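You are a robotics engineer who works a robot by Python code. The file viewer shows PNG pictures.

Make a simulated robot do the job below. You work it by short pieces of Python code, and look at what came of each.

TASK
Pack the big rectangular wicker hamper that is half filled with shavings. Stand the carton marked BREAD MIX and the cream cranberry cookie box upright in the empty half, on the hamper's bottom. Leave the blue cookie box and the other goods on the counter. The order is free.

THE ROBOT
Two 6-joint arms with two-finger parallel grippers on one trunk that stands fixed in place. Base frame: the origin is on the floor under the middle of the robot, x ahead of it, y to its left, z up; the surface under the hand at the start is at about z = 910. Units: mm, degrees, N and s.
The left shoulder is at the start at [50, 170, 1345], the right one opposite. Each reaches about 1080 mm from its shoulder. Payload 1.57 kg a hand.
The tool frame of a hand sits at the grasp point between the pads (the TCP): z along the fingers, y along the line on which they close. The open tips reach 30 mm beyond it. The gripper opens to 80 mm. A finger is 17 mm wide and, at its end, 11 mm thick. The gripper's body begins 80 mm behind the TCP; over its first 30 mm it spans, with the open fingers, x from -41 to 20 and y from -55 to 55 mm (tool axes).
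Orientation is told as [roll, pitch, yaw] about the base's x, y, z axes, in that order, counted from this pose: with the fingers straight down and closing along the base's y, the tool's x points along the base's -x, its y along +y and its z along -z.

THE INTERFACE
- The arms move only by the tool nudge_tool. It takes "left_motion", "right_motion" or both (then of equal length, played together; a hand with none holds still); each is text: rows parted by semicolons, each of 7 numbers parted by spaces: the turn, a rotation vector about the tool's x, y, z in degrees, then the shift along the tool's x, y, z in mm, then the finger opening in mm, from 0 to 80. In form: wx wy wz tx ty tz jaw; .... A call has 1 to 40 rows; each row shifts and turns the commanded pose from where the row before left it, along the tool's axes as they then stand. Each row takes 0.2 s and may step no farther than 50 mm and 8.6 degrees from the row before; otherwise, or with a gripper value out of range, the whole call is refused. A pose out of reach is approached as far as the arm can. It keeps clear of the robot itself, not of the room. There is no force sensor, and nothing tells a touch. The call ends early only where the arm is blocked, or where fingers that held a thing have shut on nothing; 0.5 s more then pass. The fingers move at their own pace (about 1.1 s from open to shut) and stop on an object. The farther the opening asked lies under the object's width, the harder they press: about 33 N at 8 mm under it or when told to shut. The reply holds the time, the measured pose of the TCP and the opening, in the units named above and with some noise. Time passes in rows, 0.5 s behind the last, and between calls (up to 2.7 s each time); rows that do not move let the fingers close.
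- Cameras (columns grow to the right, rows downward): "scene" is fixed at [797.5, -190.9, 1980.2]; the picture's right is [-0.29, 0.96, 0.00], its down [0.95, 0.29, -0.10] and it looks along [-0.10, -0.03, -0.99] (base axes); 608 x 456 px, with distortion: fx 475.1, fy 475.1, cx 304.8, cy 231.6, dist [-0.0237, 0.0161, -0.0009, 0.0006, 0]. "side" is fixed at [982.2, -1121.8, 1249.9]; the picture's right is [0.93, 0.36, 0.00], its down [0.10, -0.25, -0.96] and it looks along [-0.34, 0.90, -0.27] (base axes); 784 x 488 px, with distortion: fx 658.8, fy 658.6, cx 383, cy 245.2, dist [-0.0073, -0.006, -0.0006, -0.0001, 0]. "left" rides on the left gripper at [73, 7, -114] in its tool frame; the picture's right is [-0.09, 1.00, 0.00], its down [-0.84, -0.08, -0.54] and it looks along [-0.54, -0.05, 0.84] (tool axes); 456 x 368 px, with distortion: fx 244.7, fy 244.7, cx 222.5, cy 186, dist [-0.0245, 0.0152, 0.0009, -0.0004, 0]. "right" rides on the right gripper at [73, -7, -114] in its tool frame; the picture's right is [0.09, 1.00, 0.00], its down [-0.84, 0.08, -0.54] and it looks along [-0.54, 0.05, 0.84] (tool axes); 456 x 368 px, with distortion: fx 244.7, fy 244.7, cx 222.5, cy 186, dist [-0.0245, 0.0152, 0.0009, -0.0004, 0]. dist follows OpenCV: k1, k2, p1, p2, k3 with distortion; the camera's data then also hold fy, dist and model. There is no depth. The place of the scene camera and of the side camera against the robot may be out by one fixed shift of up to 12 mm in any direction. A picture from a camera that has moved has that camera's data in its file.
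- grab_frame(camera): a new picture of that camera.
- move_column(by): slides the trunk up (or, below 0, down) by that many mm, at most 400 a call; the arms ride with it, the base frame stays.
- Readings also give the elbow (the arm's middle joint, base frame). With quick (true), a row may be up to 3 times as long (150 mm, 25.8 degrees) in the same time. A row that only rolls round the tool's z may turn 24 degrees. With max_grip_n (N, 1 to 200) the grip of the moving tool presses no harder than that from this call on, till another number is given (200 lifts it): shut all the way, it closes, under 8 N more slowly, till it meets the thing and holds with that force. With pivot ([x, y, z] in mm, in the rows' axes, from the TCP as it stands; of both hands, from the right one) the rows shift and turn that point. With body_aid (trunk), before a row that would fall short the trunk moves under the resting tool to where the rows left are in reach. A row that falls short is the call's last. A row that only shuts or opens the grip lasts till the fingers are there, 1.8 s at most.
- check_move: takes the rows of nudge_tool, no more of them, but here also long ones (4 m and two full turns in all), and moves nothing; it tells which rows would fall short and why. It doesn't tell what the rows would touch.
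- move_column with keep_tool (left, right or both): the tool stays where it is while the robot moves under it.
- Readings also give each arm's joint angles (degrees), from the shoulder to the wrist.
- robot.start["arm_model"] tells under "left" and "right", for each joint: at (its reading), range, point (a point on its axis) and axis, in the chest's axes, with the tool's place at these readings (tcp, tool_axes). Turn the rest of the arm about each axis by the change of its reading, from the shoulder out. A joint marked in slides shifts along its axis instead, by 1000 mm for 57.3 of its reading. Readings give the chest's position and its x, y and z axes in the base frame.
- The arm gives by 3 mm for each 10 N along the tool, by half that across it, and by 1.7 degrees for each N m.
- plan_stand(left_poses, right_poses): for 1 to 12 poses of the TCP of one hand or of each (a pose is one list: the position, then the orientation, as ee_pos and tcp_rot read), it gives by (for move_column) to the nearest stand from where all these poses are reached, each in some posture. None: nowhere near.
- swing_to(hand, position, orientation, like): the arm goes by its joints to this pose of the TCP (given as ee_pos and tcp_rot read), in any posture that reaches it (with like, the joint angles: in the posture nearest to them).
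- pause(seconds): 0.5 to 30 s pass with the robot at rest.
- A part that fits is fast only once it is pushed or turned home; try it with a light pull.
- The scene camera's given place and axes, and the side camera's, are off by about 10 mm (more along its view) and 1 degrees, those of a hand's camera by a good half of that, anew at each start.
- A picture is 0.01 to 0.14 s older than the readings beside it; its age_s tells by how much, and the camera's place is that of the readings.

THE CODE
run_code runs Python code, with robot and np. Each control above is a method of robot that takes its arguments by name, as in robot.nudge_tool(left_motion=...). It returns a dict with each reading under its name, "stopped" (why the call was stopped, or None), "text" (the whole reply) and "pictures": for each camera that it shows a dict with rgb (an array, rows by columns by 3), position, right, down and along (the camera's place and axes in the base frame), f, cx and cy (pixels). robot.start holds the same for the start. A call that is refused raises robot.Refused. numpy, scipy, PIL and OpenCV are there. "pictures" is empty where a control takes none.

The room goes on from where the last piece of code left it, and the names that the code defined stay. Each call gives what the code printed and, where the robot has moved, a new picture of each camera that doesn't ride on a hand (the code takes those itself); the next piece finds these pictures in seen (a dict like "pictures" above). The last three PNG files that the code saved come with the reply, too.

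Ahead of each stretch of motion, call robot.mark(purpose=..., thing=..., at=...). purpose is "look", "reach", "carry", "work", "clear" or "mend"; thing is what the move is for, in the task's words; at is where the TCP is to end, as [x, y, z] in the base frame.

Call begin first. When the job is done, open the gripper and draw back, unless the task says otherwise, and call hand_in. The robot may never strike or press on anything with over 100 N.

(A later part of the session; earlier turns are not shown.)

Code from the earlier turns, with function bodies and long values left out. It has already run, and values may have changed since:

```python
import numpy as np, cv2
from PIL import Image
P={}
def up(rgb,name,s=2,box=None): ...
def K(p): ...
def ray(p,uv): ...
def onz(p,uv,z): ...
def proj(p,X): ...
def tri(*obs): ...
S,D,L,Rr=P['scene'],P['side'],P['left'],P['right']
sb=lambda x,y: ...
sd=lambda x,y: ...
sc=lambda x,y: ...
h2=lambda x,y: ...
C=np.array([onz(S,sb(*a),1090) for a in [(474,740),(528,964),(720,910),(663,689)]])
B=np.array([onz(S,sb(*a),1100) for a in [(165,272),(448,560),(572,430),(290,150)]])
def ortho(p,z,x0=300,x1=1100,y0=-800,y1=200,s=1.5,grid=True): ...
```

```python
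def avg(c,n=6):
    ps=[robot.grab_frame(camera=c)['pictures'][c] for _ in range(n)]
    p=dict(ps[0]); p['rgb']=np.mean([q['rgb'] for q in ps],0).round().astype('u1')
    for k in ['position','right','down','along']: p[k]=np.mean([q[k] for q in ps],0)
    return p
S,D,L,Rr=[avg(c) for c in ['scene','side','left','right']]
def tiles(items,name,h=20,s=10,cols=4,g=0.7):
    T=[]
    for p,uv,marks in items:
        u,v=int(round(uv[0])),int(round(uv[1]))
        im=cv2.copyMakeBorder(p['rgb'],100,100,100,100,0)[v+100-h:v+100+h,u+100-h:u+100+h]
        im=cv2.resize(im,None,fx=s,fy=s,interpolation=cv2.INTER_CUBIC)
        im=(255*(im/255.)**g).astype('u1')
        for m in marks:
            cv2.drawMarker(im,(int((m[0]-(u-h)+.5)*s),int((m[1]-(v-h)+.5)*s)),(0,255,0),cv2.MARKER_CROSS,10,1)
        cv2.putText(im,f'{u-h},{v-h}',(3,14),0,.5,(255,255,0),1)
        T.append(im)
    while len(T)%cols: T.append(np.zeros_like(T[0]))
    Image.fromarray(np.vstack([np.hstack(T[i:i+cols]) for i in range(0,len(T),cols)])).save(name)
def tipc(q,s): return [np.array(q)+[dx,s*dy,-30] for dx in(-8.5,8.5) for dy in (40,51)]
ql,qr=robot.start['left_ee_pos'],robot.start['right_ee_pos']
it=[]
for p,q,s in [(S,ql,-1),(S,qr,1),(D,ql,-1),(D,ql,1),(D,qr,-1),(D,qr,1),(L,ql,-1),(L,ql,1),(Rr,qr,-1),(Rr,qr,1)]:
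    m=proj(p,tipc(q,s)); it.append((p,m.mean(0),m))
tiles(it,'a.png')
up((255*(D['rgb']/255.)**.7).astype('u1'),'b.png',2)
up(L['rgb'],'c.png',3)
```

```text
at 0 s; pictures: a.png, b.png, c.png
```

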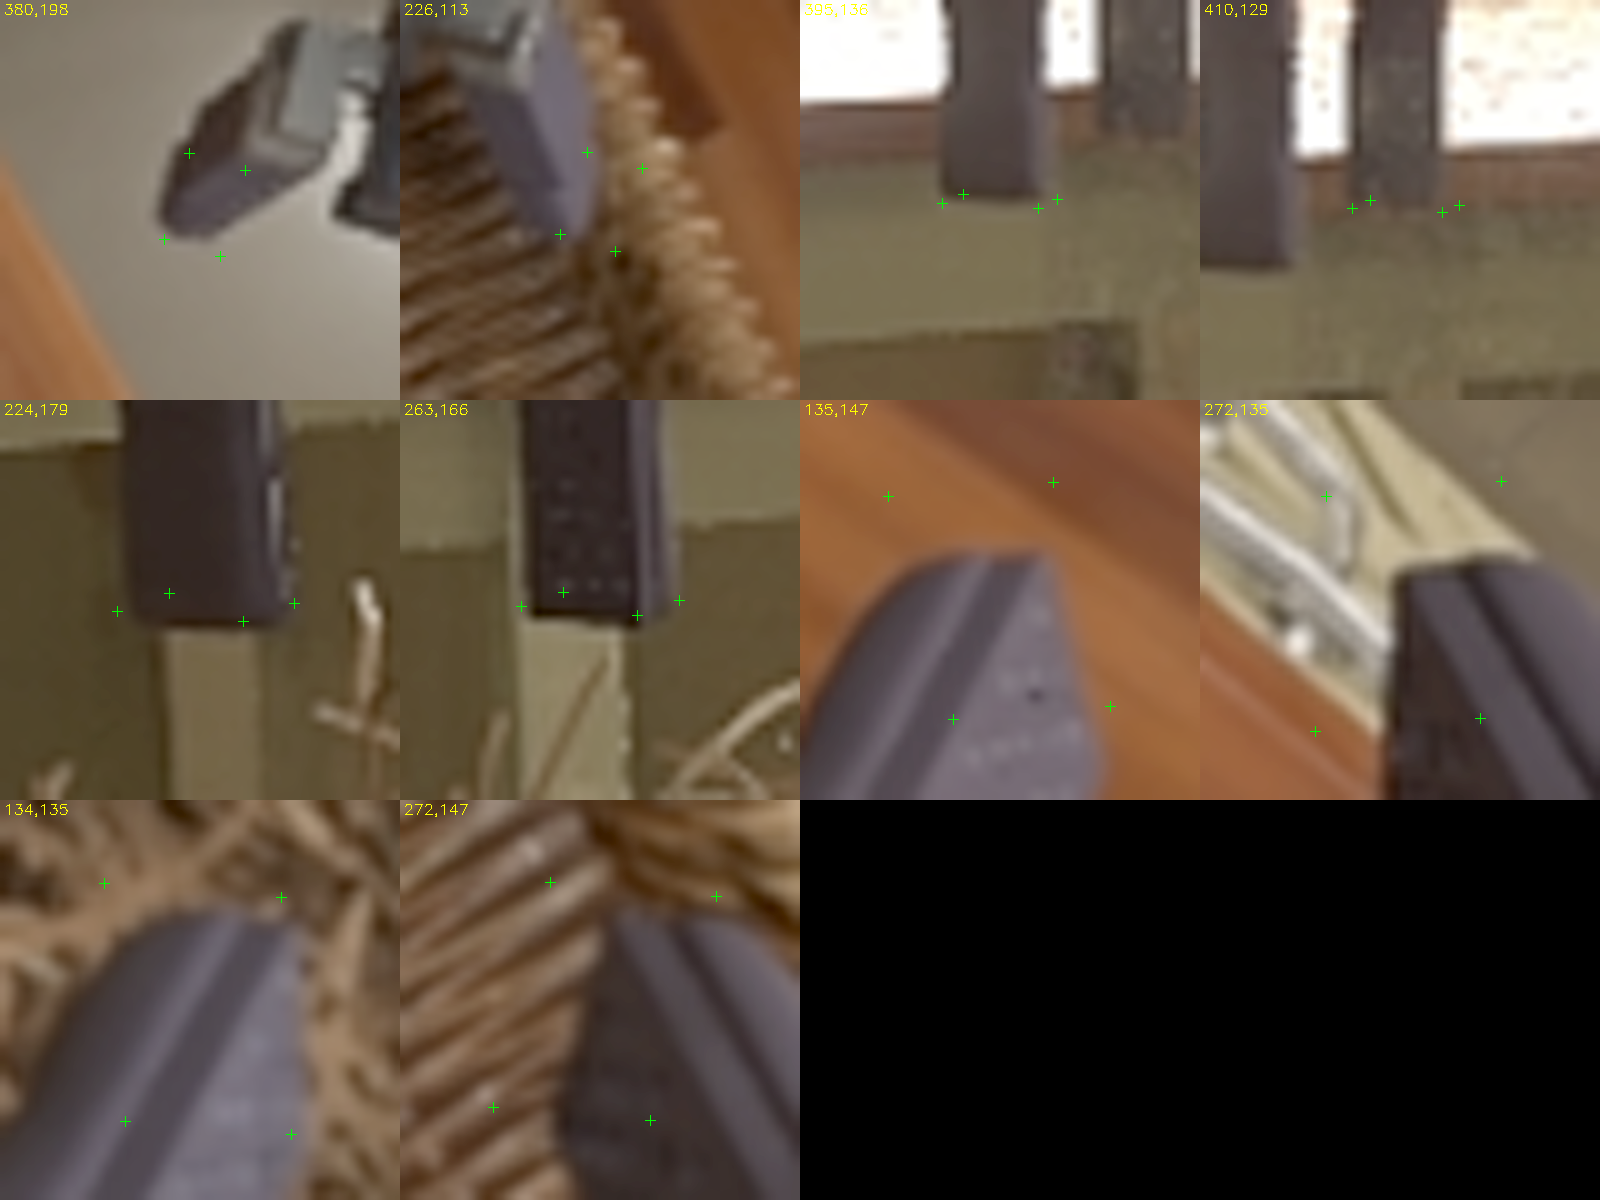

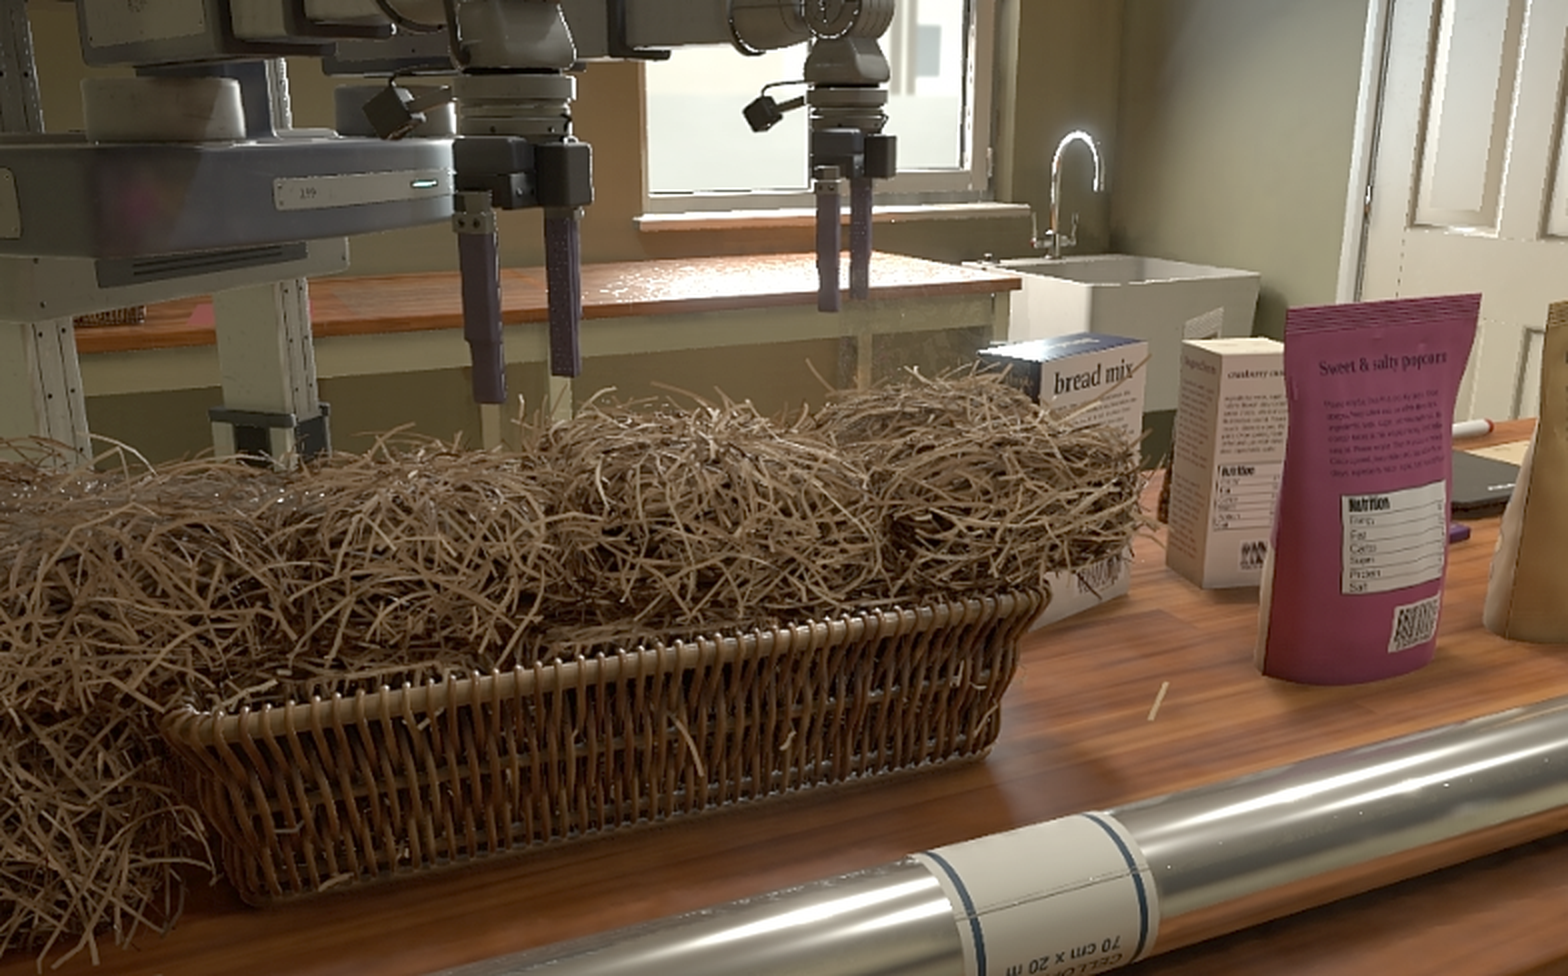

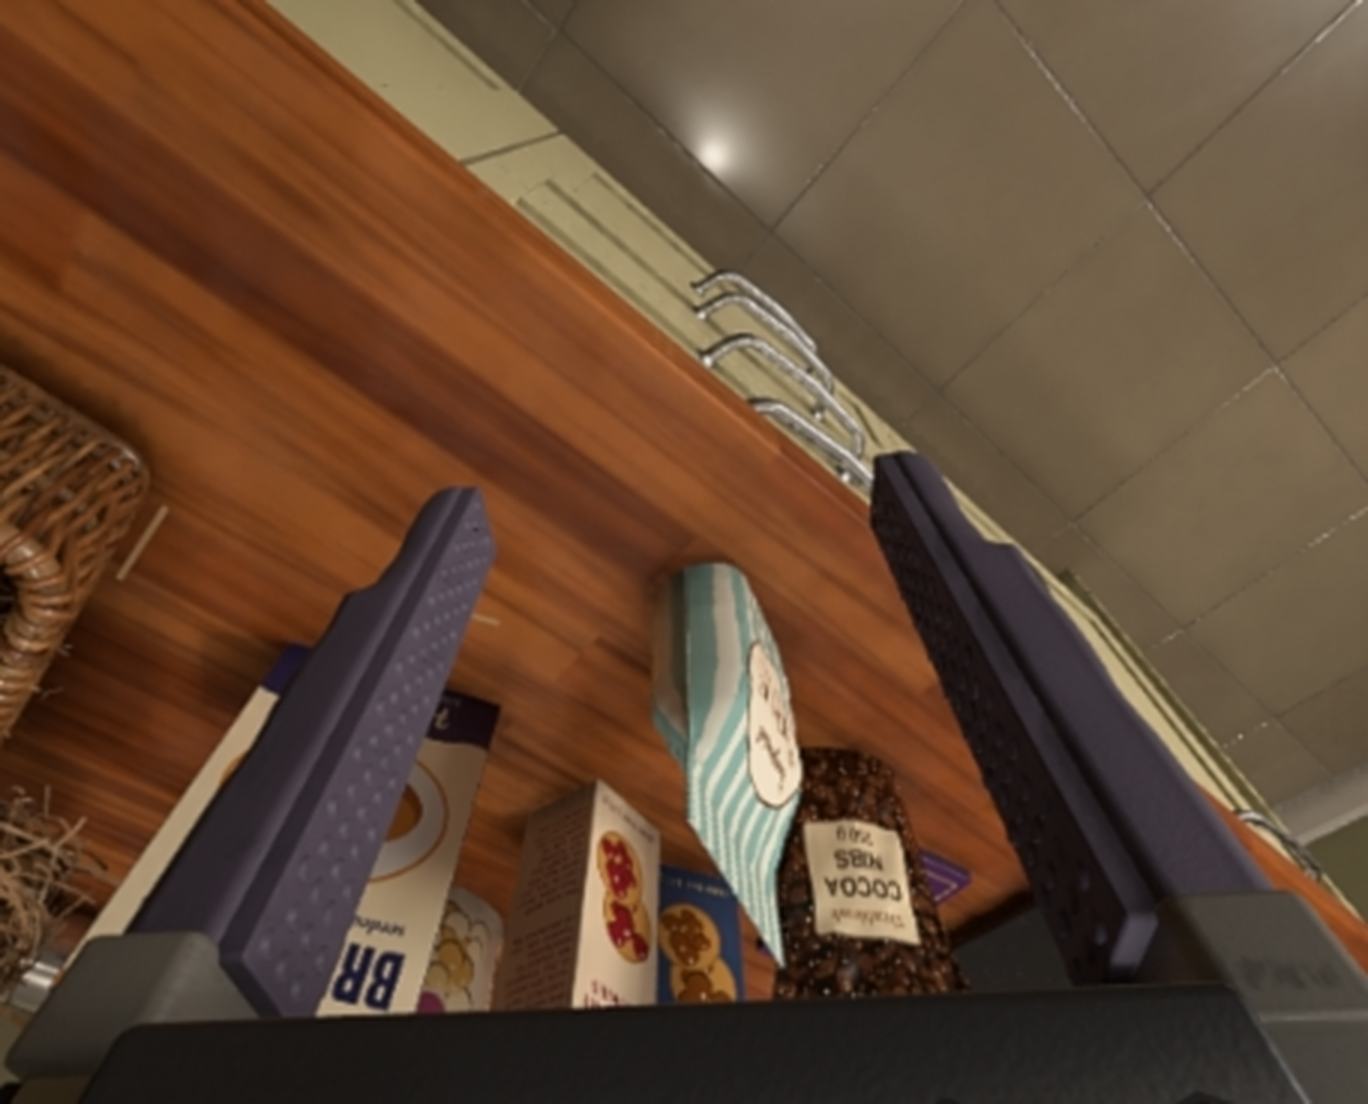

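```python
print('bottom far side',[onz(D,h2(*a),910) for a in [(985,760),(600,840),(262,905)]])
for z in (990,1000,1010,1020):
    print(z,'side rim',[onz(D,h2(*a),z)[:2] for a in [(1030,592),(600,657),(215,717)]])
    print(z,'scene far rim',[onz(S,sc(*a),z)[:2] for a in [(205,990),(45,620)]])
    print(z,'scene near rim',[onz(S,sc(*a),z)[:2] for a in [(625,190),(790,530),(940,830)]])
    print(z,'right near rim',[onz(Rr,h2(*a),z)[:2] for a in [(450,15),(550,180),(650,340)]])
a=np.radians(42.);U=np.array([np.cos(a),np.sin(a),0]);V=np.array([-np.sin(a),np.cos(a),0])
def uv(X): return np.array([X@U,X@V,X[2]])
def ortho2(p,z,u0=-120,u1=480,v0=-1000,v1=-560,s=2):
    us=np.arange(u0,u1,1/s); vs=np.arange(v1,v0,-1/s)
    UU,VV=np.meshgrid(us,vs)
    pts=UU.ravel()[:,None]*U+VV.ravel()[:,None]*V+[0,0,z]
    Xc=pts-p['position']; c=np.stack([Xc@p['right'],Xc@p['down'],Xc@p['along']],1)
    x=c[:,0]/c[:,2];y=c[:,1]/c[:,2];r2=x*x+y*y;k1,k2,p1,p2,_=p['dist']
    f=1+k1*r2+k2*r2*r2
    u=(x*f+2*p1*x*y+p2*(r2+2*x*x))*p['f']+p['cx'];v=(y*f+p1*(r2+2*y*y)+2*p2*x*y)*p['fy']+p['cy']
    u[c[:,2]<1]=-10
    im=cv2.remap(p['rgb'],u.reshape(UU.shape).astype('f4'),v.reshape(UU.shape).astype('f4'),cv2.INTER_CUBIC)
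    im=(255*(im/255.)**0.7).astype('u1');o=im.copy()
    for x in range(int(np.ceil(u0/50)*50),u1,50):
        r=int((x-u0)*s);cv2.line(o,(r,0),(r,im.shape[0]),(0,255,255),1)
        for t in (o,im): cv2.putText(t,str(x),(r+2,12),0,.45,(255,255,0),1)
    for y in range(int(np.ceil(v0/50)*50),v1,50):
        r=int((v1-y)*s);cv2.line(o,(0,r),(im.shape[1],r),(0,255,255),1)
        for t in (o,im): cv2.putText(t,str(y),(2,r-2),0,.45,(255,255,0),1)
    return cv2.addWeighted(im,.7,o,.3,0)
Image.fromarray(ortho2(S,1000)).save('a.png')
Image.fromarray(np.vstack([ortho2(S,918,v0=-850),ortho2(Rr,918,v0=-850)])).save('b.png')
Image.fromarray(np.vstack([ortho2(S,1040,v0=-850),ortho2(Rr,1040,v0=-850)])).save('c.png')
```

```text
bottom far side [array([ 859.7, -461.5,  910. ]), array([ 700.3, -612.4,  910. ]), array([ 584.3, -716.9,  910. ])]
990 side rim [array([ 869.8, -402.9]), array([ 684.1, -575.6]), array([ 553.7, -700.2])]
990 scene far rim [array([ 814. , -546.8]), array([ 684.4, -664.6])]
990 scene near rim [array([ 430.3, -486.9]), array([ 553.5, -372. ]), array([ 658.3, -272. ])]
990 right near rim [array([ 472.7, -435.1]), array([ 532.7, -381.1]), array([ 613.9, -305.6])]
1000 side rim [array([ 874.2, -430.6]), array([ 695.5, -596.6]), array([ 570.2, -716.4])]
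1000 scene far rim [array([ 813.9, -543.2]), array([ 685.6, -659.8])]
1000 scene near rim [array([ 434. , -483.9]), array([ 555.9, -370.1]), array([ 659.7, -271.2])]
1000 right near rim [array([ 473.4, -435.1]), array([ 530.9, -383.3]), array([ 608.8, -310.8])]
1010 side rim [array([ 878.5, -458.2]), array([ 707. , -617.6]), array([ 586.7, -732.6])]
1010 scene far rim [array([ 813.7, -539.6]), array([ 686.7, -655. ])]
1010 scene near rim [array([ 437.7, -480.9]), array([ 558.4, -368.3]), array([ 661.1, -270.4])]
1010 right near rim [array([ 474. , -435.1]), array([ 529.2, -385.5]), array([ 603.8, -316.1])]
1020 side rim [array([ 882.8, -485.9]), array([ 718.5, -638.7]), array([ 603.2, -748.8])]
1020 scene far rim [array([ 813.5, -536. ]), array([ 687.9, -650.3])]
1020 scene near rim [array([ 441.4, -477.9]), array([ 560.9, -366.5]), array([ 662.5, -269.5])]
1020 right near rim [array([ 474.7, -435.1]), array([ 527.4, -387.7]), array([ 598.7, -321.4])]
at 0 s; pictures: a.png, b.png, c.png
```

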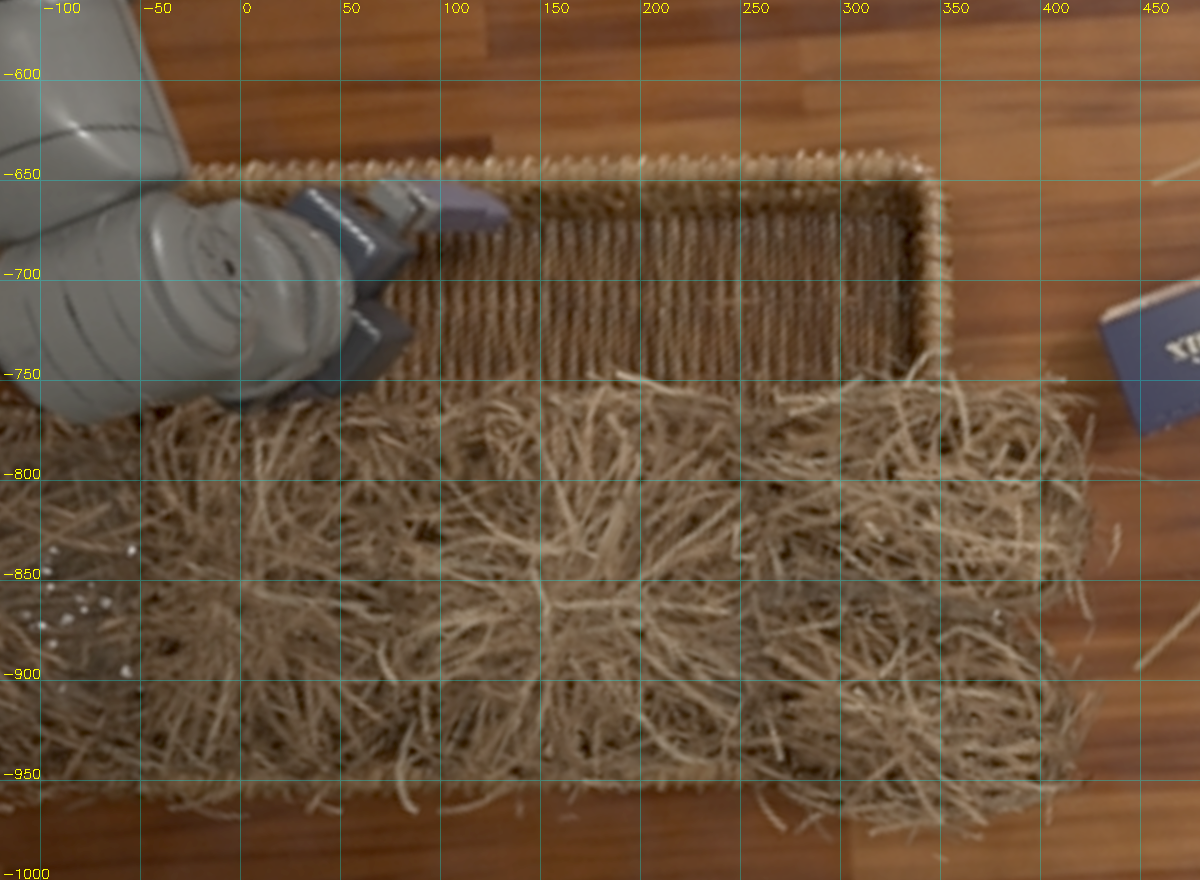

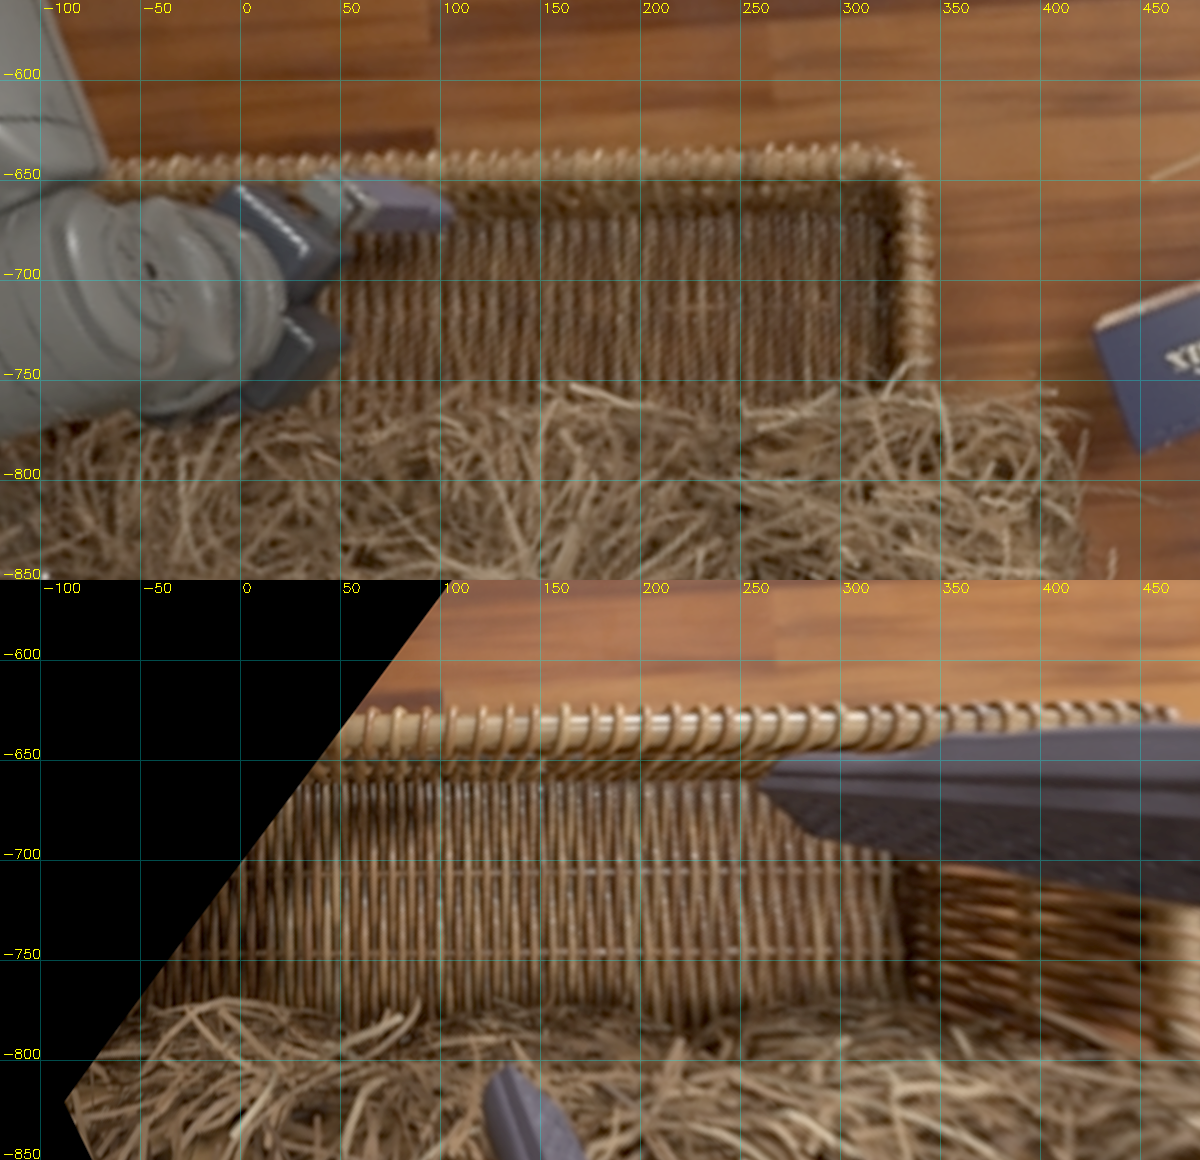

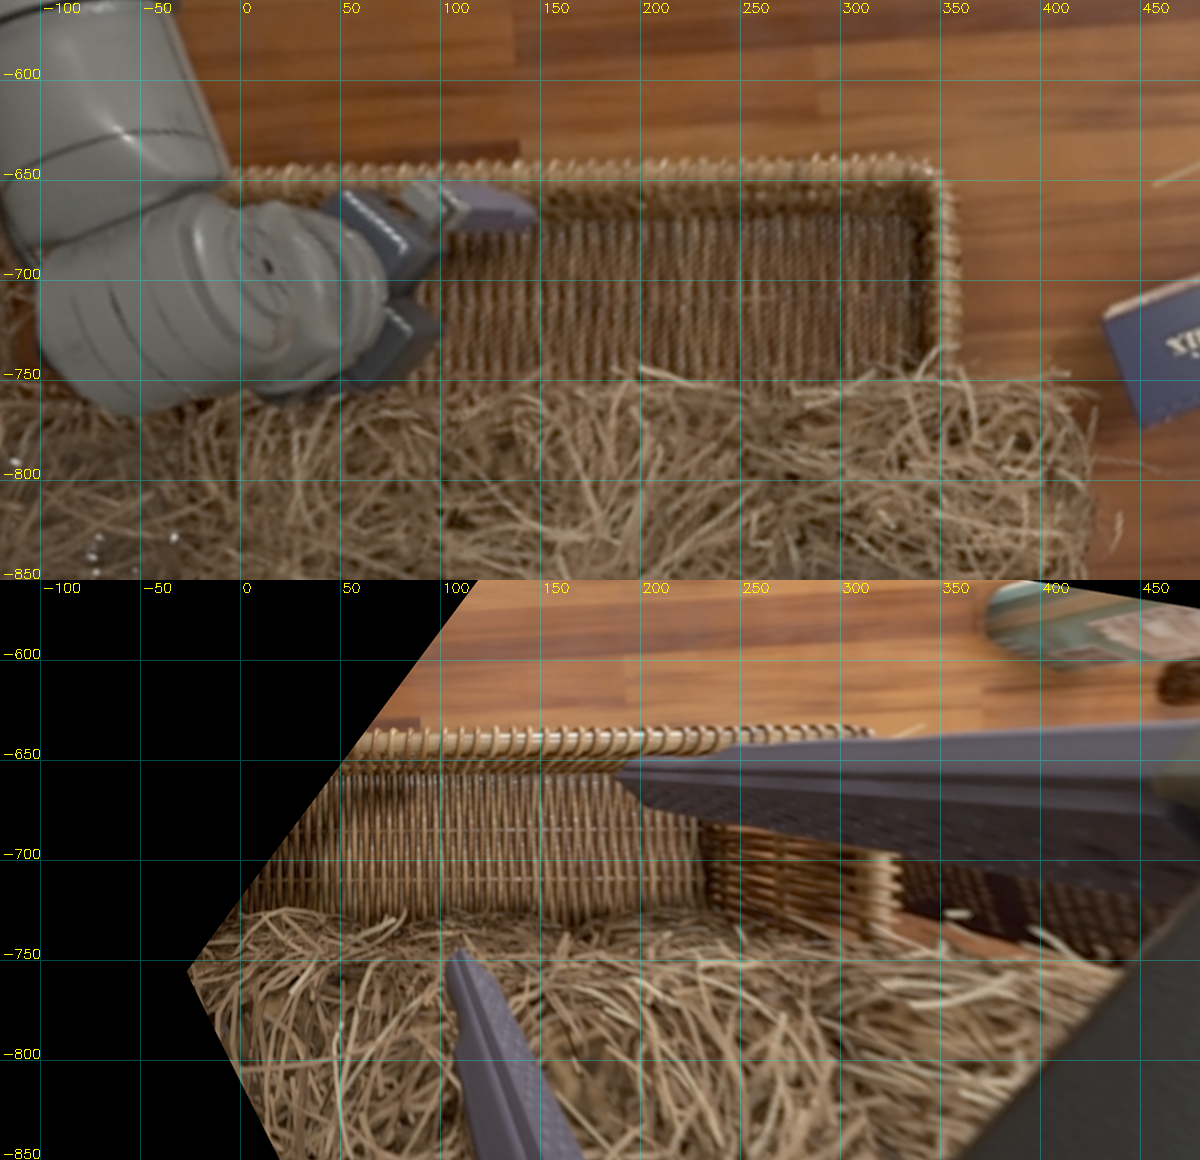

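```python
from scipy.spatial.transform import Rotation as Ro, Slerp
from scipy.interpolate import CubicSpline
R0=np.diag([-1.,1,-1])
def Rrpy(r): return Ro.from_euler('xyz',r,degrees=True).as_matrix()@R0
def rpy(R): return Ro.from_matrix(R@R0.T).as_euler('xyz',degrees=True)
def Ryt(yaw,tilt=0): return Rrpy([0,-tilt,yaw])
def rows(ps,Rs,js):
    out=[]
    for i in range(1,len(ps)):
        w=Ro.from_matrix(Rs[i-1].T@Rs[i]).as_rotvec(degrees=True); t=Rs[i-1].T@(ps[i]-ps[i-1])
        out.append(' '.join(f'{x:.3f}' for x in [*w,*t,js[i]]))
    return '; '.join(out)
LT=220.
def path(p0,Ra,pts,Rb,n,j0,j1=None,rs=(0,1)):
    # smooth path; the wrist centre keeps its height
    j1=j0 if j1 is None else j1
    W=np.array([p0[:2]]+[np.array(q[:2],float) for q in pts])
    d=np.r_[0,np.cumsum(np.linalg.norm(np.diff(W,axis=0),axis=1)+1e-9)];d/=d[-1]
    cs=CubicSpline(d,W,bc_type='natural')
    s=(1-np.cos(np.linspace(0,np.pi,n+1)))/2
    sl=Slerp([0,1],Ro.from_matrix([Ra,Rb]))
    Rs=sl(np.clip((s-rs[0])/(rs[1]-rs[0]),0,1)).as_matrix()
    zw=p0[2]-LT*Ra[2,2]
    ps=np.array([[*cs(x),zw+LT*R[2,2]] for x,R in zip(s,Rs)])
    return ps,Rs,j0+(j1-j0)*s
def show(r):
    print('t',r['time'],'stopped',r['stopped'])
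    for k in ['right_ee_pos','right_tcp_rot','right_finger_gap','right_joint angles','left_ee_pos','chest position','trunk travel left (down, up)']: print(' ',k,r.get(k))
st=robot.start
pr,Rr0=np.array(st['right_ee_pos']),Ryt(0)
pl=np.array(st['left_ee_pos'])
print(Ryt(31.5,14)[:,2])
pb=path(pr,Rr0,[(854,-200)],Ryt(62.3),11,80)
pL=path(pl,Ryt(0),[(640,70)],Ryt(0),11,80)
print(robot.check_move(right_motion=rows(*pb))['text'])
print(robot.check_move(right_motion=rows(*pb),left_motion=rows(*pL))['text'])
for t in (10,12,14,16):
    pc=path(pr,Rr0,[(970,-92)],Ryt(31.5,t),11,80)
    print(t,robot.check_move(right_motion=rows(*pc))['text'],'|',robot.check_move(right_motion=rows(*pc),left_motion=rows(*pL))['text'])
print('teal top',tri((S,sb(1022,568)),(D,sd(688,133))),tri((S,sb(1003,247)),(D,sd(610,163))))
print('popcorn top',tri((S,(533/2.5,932/2.5)),(D,sd(813,137))))
print('blue',[onz(S,sb(*a),1090) for a in [(660,1005),(528,1150),(822,1155)]])
```

```text
[ 0.2  0.1 -1. ]
every row is in reach
every row is in reach
10 right hand would fall short: row 10, 11 (row 10: joint 2, 3 at its end (1 is at the shoulder); short by 9.0 mm and 0.0 degrees; no clear posture reaches the last pose from here; with body_aid the robot looks for a place from which the rows are in reach) | right hand would fall short: row 10, 11 (row 10: joint 2, 3 at its end (1 is at the shoulder); short by 9.0 mm and 0.0 degrees; no clear posture reaches the last pose from here; with body_aid the robot looks for a place from which the rows are in reach)
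12 right hand would fall short: row 11 (row 11: joint 2, 3 at its end (1 is at the shoulder); short by 12.0 mm and 1.0 degrees; no clear posture reaches the last pose from here; with body_aid the robot looks for a place from which the rows are in reach) | right hand would fall short: row 11 (row 11: joint 2, 3 at its end (1 is at the shoulder); short by 12.0 mm and 1.0 degrees; no clear posture reaches the last pose from here; with body_aid the robot looks for a place from which the rows are in reach)
14 every row is in reach | every row is in reach
16 every row is in reach | every row is in reach
teal top (array([ 902.8,   11. , 1101.5]), [45.6, 45.6]) (array([ 843.1,  -19.5, 1097.2]), [77.5, 77.5])
popcorn top (array([ 993.8, -294.8, 1145.2]), [1.7, 1.7])
blue [array([1015.5,  -57.7, 1090. ]), array([1068. ,  -83.5, 1090. ]), array([1043.3,    1.7, 1090. ])]
at 0 s; pictures: scene, side
```

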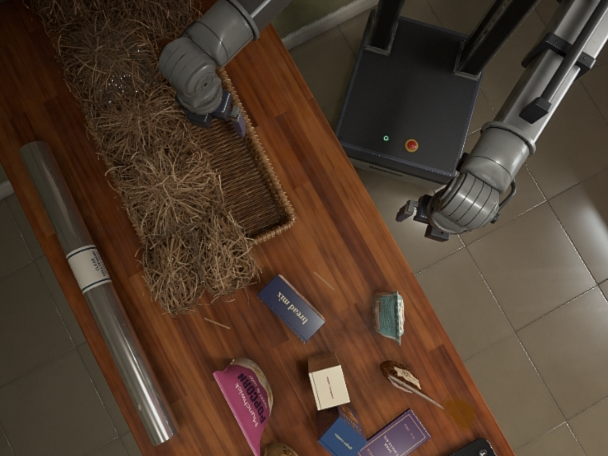

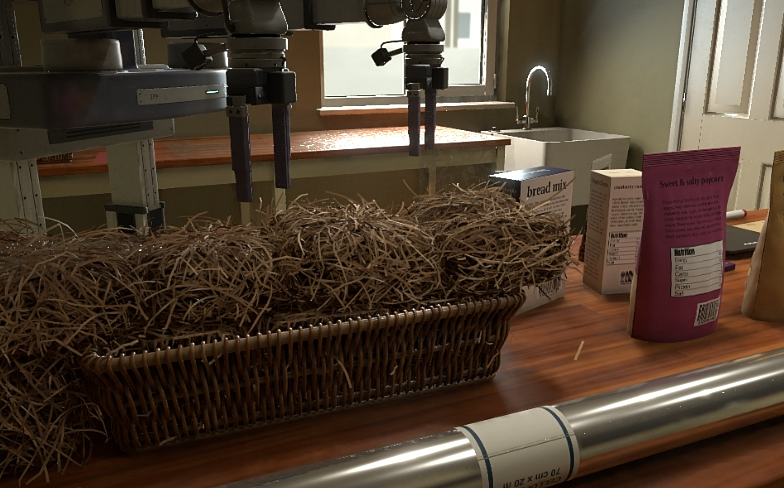

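```python
robot.mark(purpose='reach',thing='carton marked BREAD MIX',at=[854,-200,1076])
r=robot.move_column(by=40); show(r)
R1=avg('right',4)
pr=np.array([561.6,-428.0,r['right_ee_pos'][2]])
pb=path(pr,Ryt(0),[(854,-200)],Ryt(62.3),13,80)
r=robot.nudge_tool(right_motion=rows(*pb)); show(r)
R2=avg('right',4)
def box3(T,z0=910):
    Bt=T.copy();Bt[:,2]=z0;return T,Bt
def overlay(p,boxes,name,s=3):
    im=cv2.resize(p['rgb'],None,fx=s,fy=s,interpolation=cv2.INTER_CUBIC)
    im=(255*(im/255.)**.8).astype('u1')
    for T,Bt in boxes:
        for i in range(4):
            for a,b in [(T[i],T[i-1]),(Bt[i],Bt[i-1]),(T[i],Bt[i])]:
                q=((proj(p,np.linspace(a,b,8))+.5)*s).astype('i4')
                cv2.polylines(im,[q],False,(0,255,0),1)
    Image.fromarray(im).save(name)
overlay(R2,[box3(B),box3(C)],'a.png')
up(R1['rgb'],'b.png',2)
```

```text
t 1.2 stopped None
  right_ee_pos [561.0, -429.3, 1164.0]
  right_tcp_rot [0.1, 0.0, 0.1]
  right_finger_gap 79.8
  right_joint angles [26.8, 0.0, 4.9, 4.9, 0.0, -90.0, -26.9]
  left_ee_pos [633.4, -9.6, 1164.1]
  chest position [0.2, -1.3, 1384.2]
  trunk travel left (down, up) [-890.0, 80.0]
t 4.1 stopped None
  right_ee_pos [854.7, -200.9, 1163.2]
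  right_tcp_rot [-0.1, 0.2, 62.1]
  right_finger_gap 79.8
  right_joint angles [2.1, 0.0, 11.6, 11.6, -0.2, -89.9, -64.2]
  left_ee_pos [633.7, -7.2, 1164.3]
  chest position [0.6, -0.8, 1384.3]
  trunk travel left (down, up) [-890.0, 80.0]
at 4 s; pictures: scene, side, a.png, b.png
```

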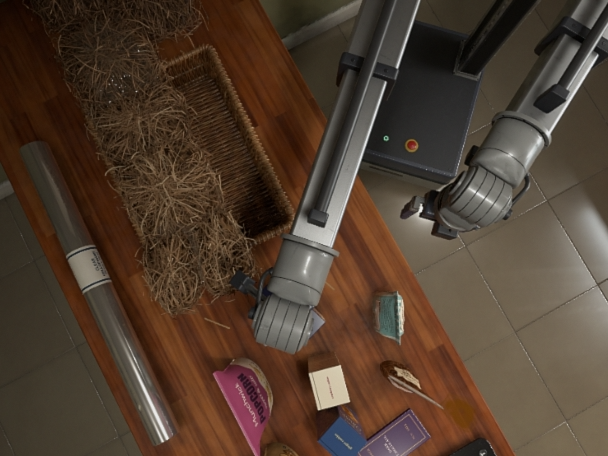

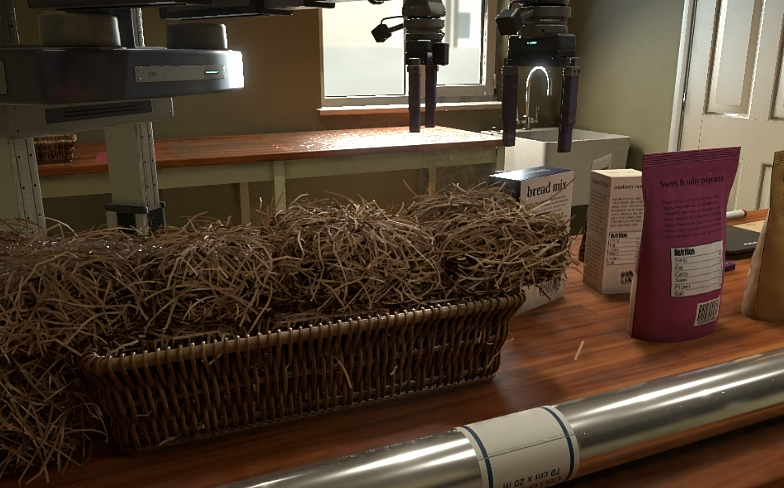

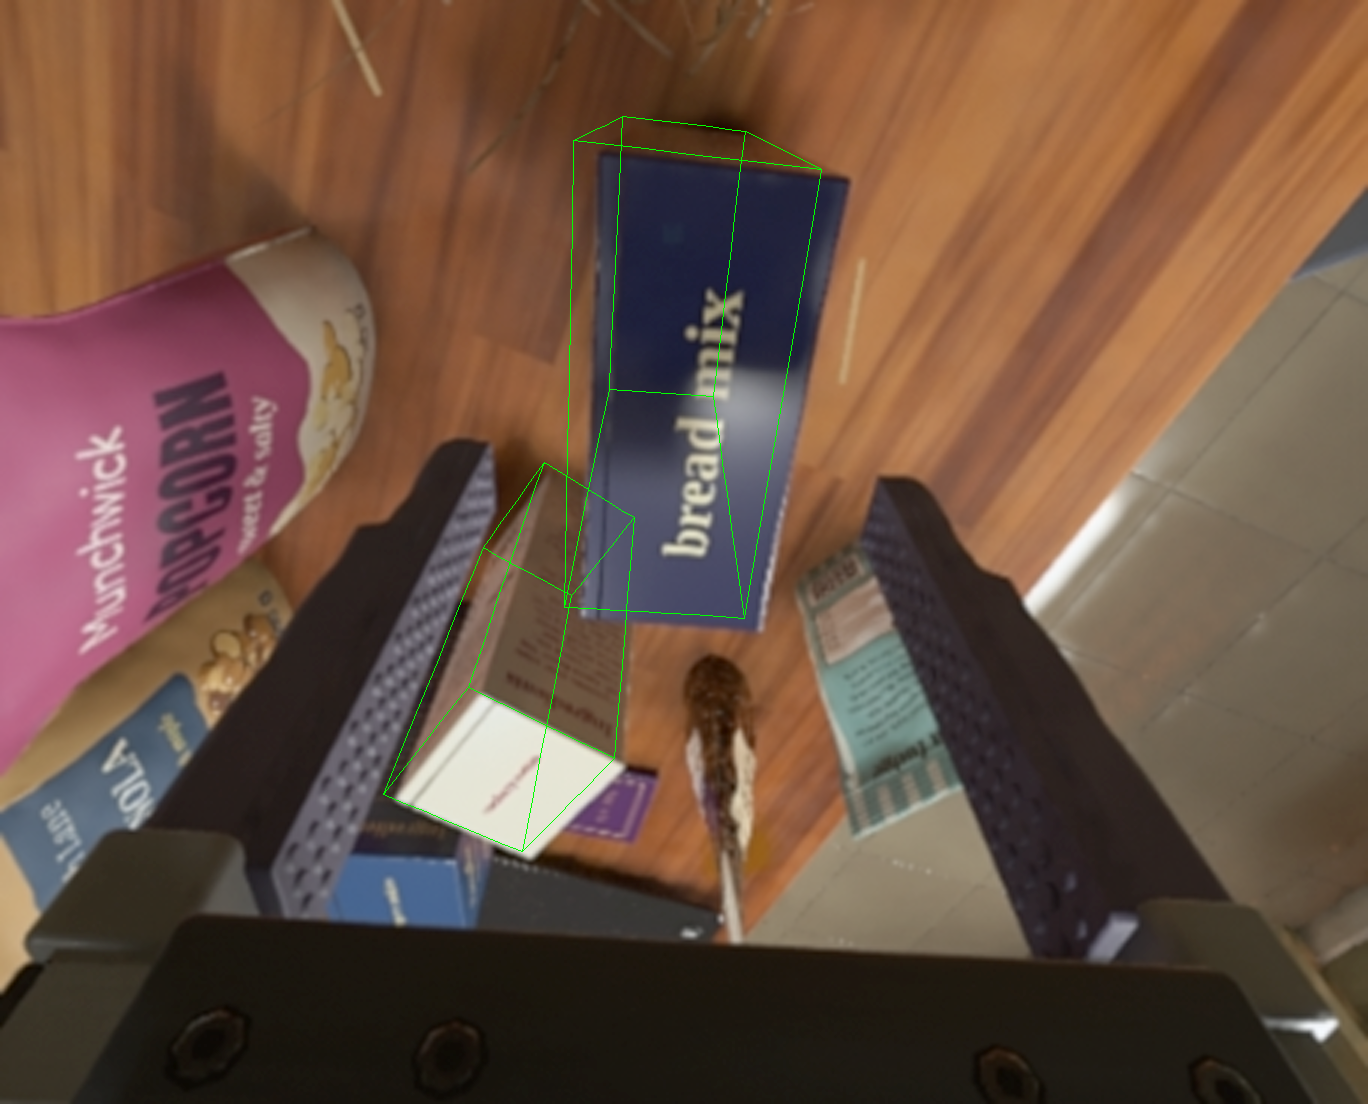

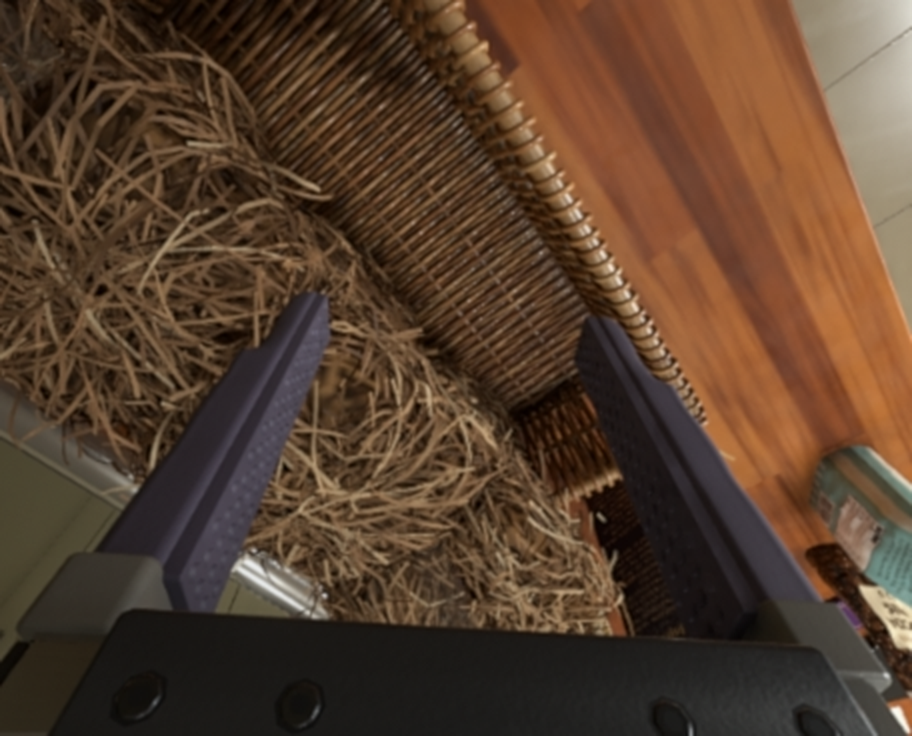

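```python
S2=avg('scene',6)
r=robot.move_column(by=-87); show(r)
R3=avg('right',3)
r=robot.nudge_tool(right_motion='0 0 0 0 0 0 0',max_grip_n=22); show(r)
R4=avg('right',3)
overlay(R3,[box3(B),box3(C)],'a.png',2)
overlay(R4,[box3(B),box3(C)],'b.png',2)
Image.fromarray(np.vstack([ortho2(S2,918,u0=-200,u1=400,v0=-850),ortho2(S2,1015,u0=-200,u1=400,v0=-850)])).save('c.png')
```

```text
t 5.7 stopped None
  right_ee_pos [852.9, -200.7, 1077.8]
  right_tcp_rot [-0.1, 0.2, 62.1]
  right_finger_gap 79.8
  right_joint angles [2.1, 0.0, 11.6, 11.6, -0.1, -89.9, -64.2]
  left_ee_pos [633.1, -8.2, 1077.4]
  chest position [0.7, 0.8, 1298.8]
  trunk travel left (down, up) [-803.0, 167.0]
t 7.2 stopped None
  right_ee_pos [853.4, -200.3, 1077.7]
  right_tcp_rot [0.2, 0.0, 62.6]
  right_finger_gap 50.2
  right_joint angles [2.1, 0.0, 11.6, 11.6, 0.0, -90.2, -64.7]
  left_ee_pos [633.5, -7.5, 1076.9]
  chest position [0.7, 0.9, 1298.8]
  trunk travel left (down, up) [-803.0, 167.0]
at 7 s; pictures: scene, side, a.png, b.png, c.png
```

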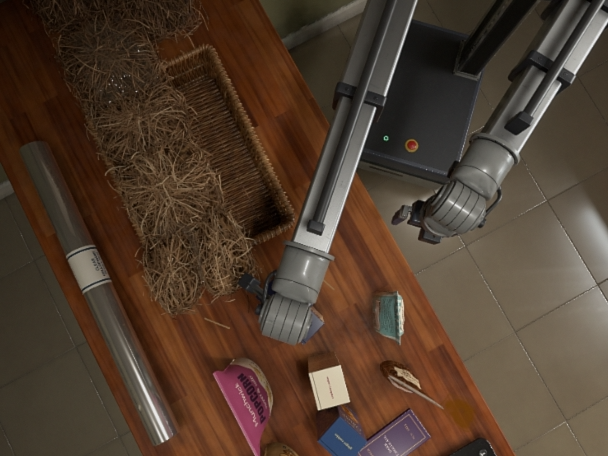

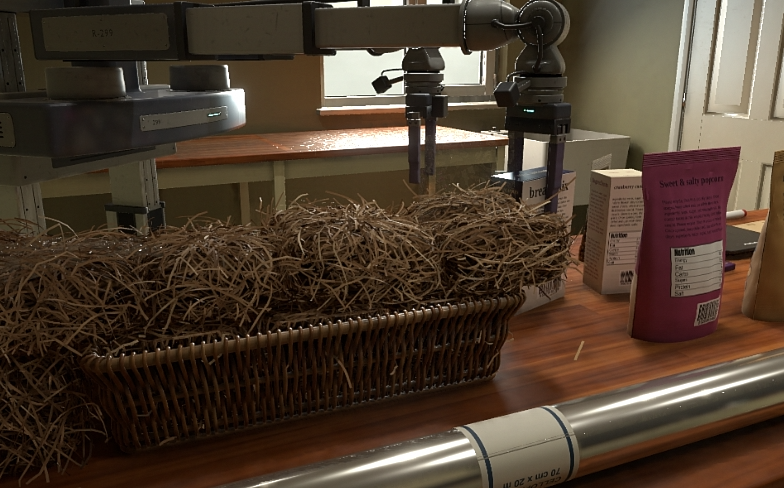

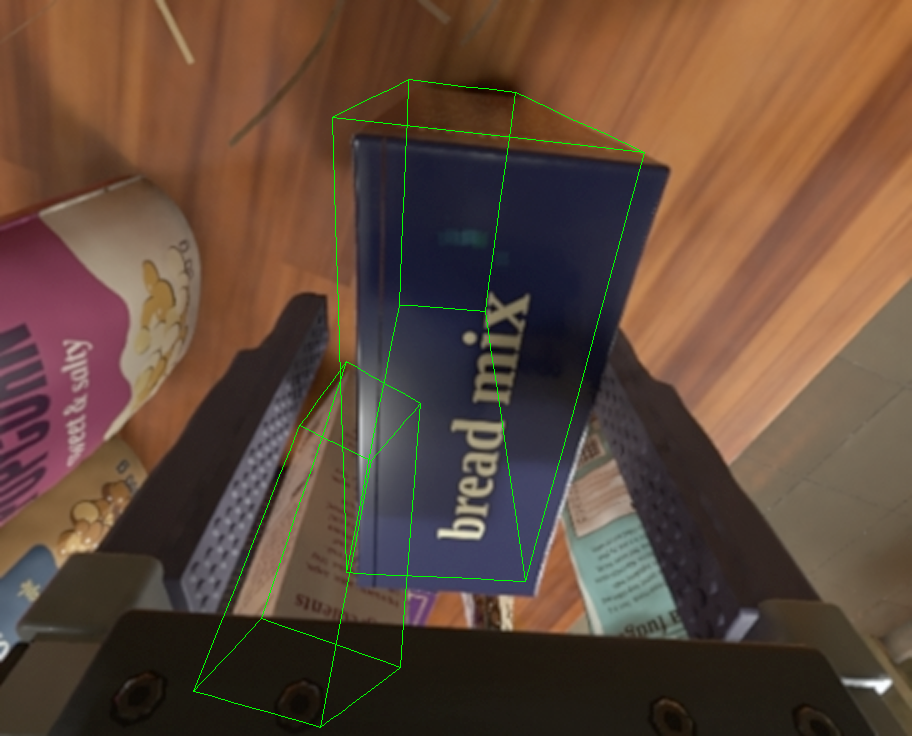

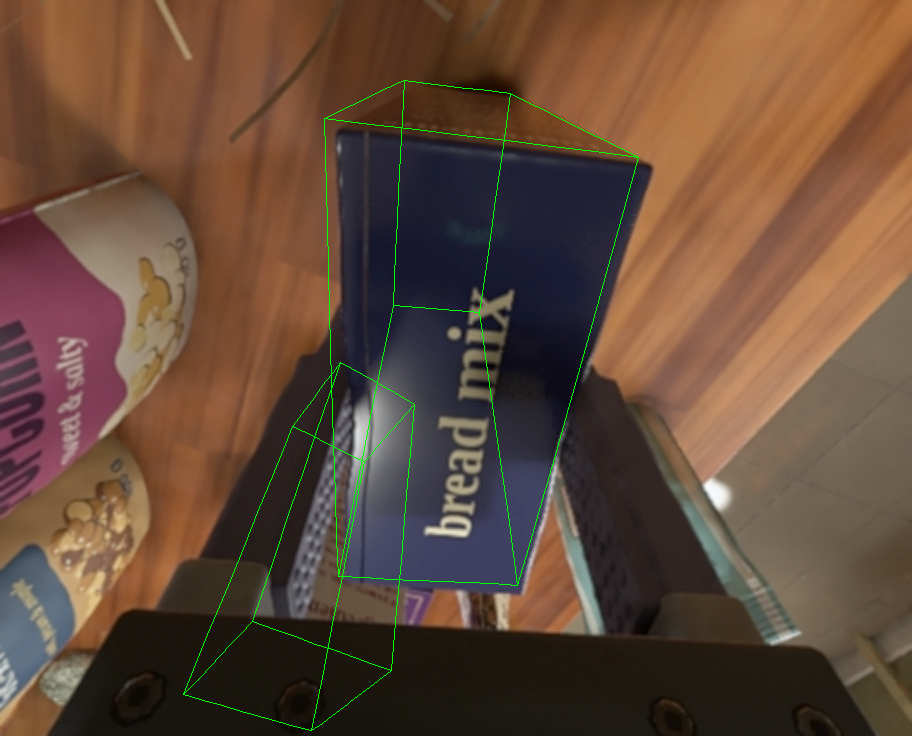

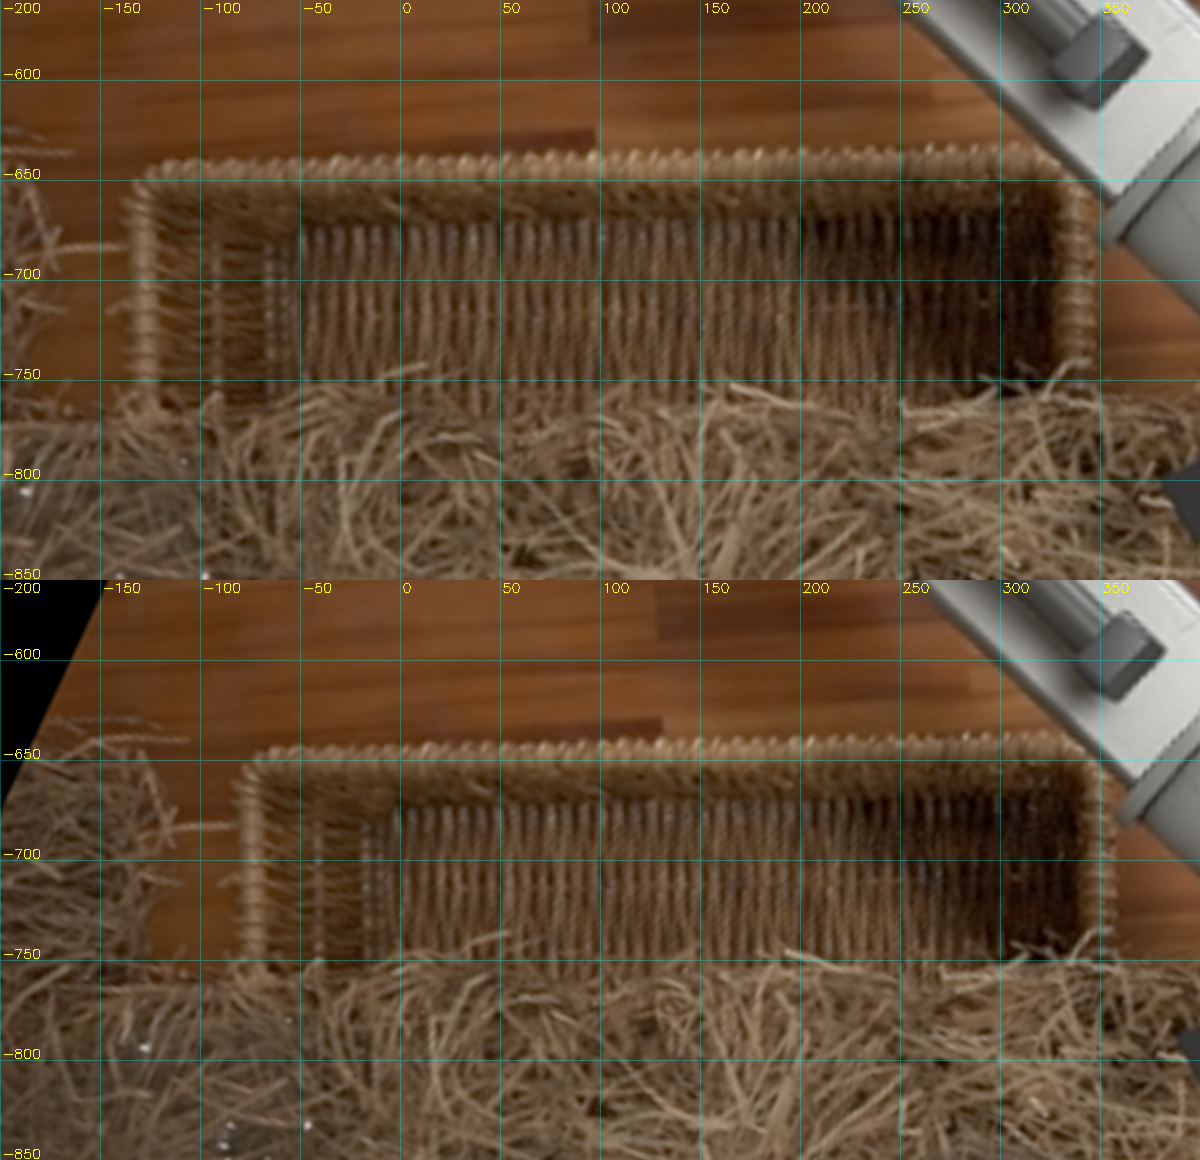

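```python
def samp(p,pts,shape,blur=0):
    q=proj(p,pts).astype('f4');g=cv2.cvtColor(p['rgb'],cv2.COLOR_RGB2GRAY).astype('f4')
    if blur: g=cv2.GaussianBlur(g,(0,0),blur)
    return cv2.remap(g,q[:,0].reshape(shape),q[:,1].reshape(shape),cv2.INTER_CUBIC)
def patch(p,z,ur,vr,du=0,dv=0,blur=0):
    UU,VV=np.meshgrid(np.arange(*ur,1.)+du,np.arange(*vr,1.)+dv)
    a=samp(p,UU.ravel()[:,None]*U+VV.ravel()[:,None]*V+[0,0,z],UU.shape,blur)
    a=a-cv2.GaussianBlur(a,(0,0),10);return (a-a.mean())/a.std()
for name,ur,vr in [('floor',(30,120),(-755,-675)),('floor2',(120,240),(-755,-675)),('floor3',(220,310),(-760,-705)),('counter',(130,260),(-610,-520)),('counter2',(260,360),(-610,-500))]:
    zs=np.arange(880,960,1.)
    sc_=[max((patch(Rr,z,ur,vr)*patch(R1,z,ur,vr,0,dv)).mean() for dv in (-1,-.5,0,.5,1)) for z in zs]
    print(name,zs[np.argmax(sc_)],max(sc_))
# scene against hand camera: shift that fits at a given height
for name,z,ur,vr in [('counter',910,(130,360),(-610,-500)),('counter',910,(85,160),(-620,-590)),('floor',918,(30,240),(-745,-680))]:
    for H in (Rr,R1):
        a=patch(H,z,ur,vr,blur=.8)
        res=sorted([(float((a*patch(S2 if name=='floor' else S,z,ur,vr,du,dv)).mean()),du,dv) for du in range(-14,15) for dv in range(-10,6)],reverse=True)
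        print(name,res[:3])
```

```text
floor 895.0 0.6110828
floor2 891.0 0.8894735
floor3 902.0 0.9227963
counter 880.0 0.9692585
counter2 901.0 0.9934459
counter [(0.6606134176254272, -8, -8), (0.6599369049072266, -9, -8), (0.6590322256088257, -7, -8)]
counter [(0.7139356136322021, -8, -8), (0.7127931714057922, -9, -8), (0.7125287055969238, -7, -8)]
counter [(0.9730609655380249, -7, -10), (0.9717452526092529, -7, -9), (0.9605084657669067, -8, -10)]
counter [(0.9793089032173157, -8, -10), (0.9740885496139526, -7, -10), (0.9705014228820801, -8, -9)]
floor [(0.5057545900344849, -7, -10), (0.5050216913223267, -7, -9), (0.49542269110679626, -7, -8)]
floor [(0.5149855017662048, -7, -10), (0.5128985643386841, -7, -9), (0.5106239318847656, -8, -10)]
at 7 s; pictures: none, as the robot has not moved
```

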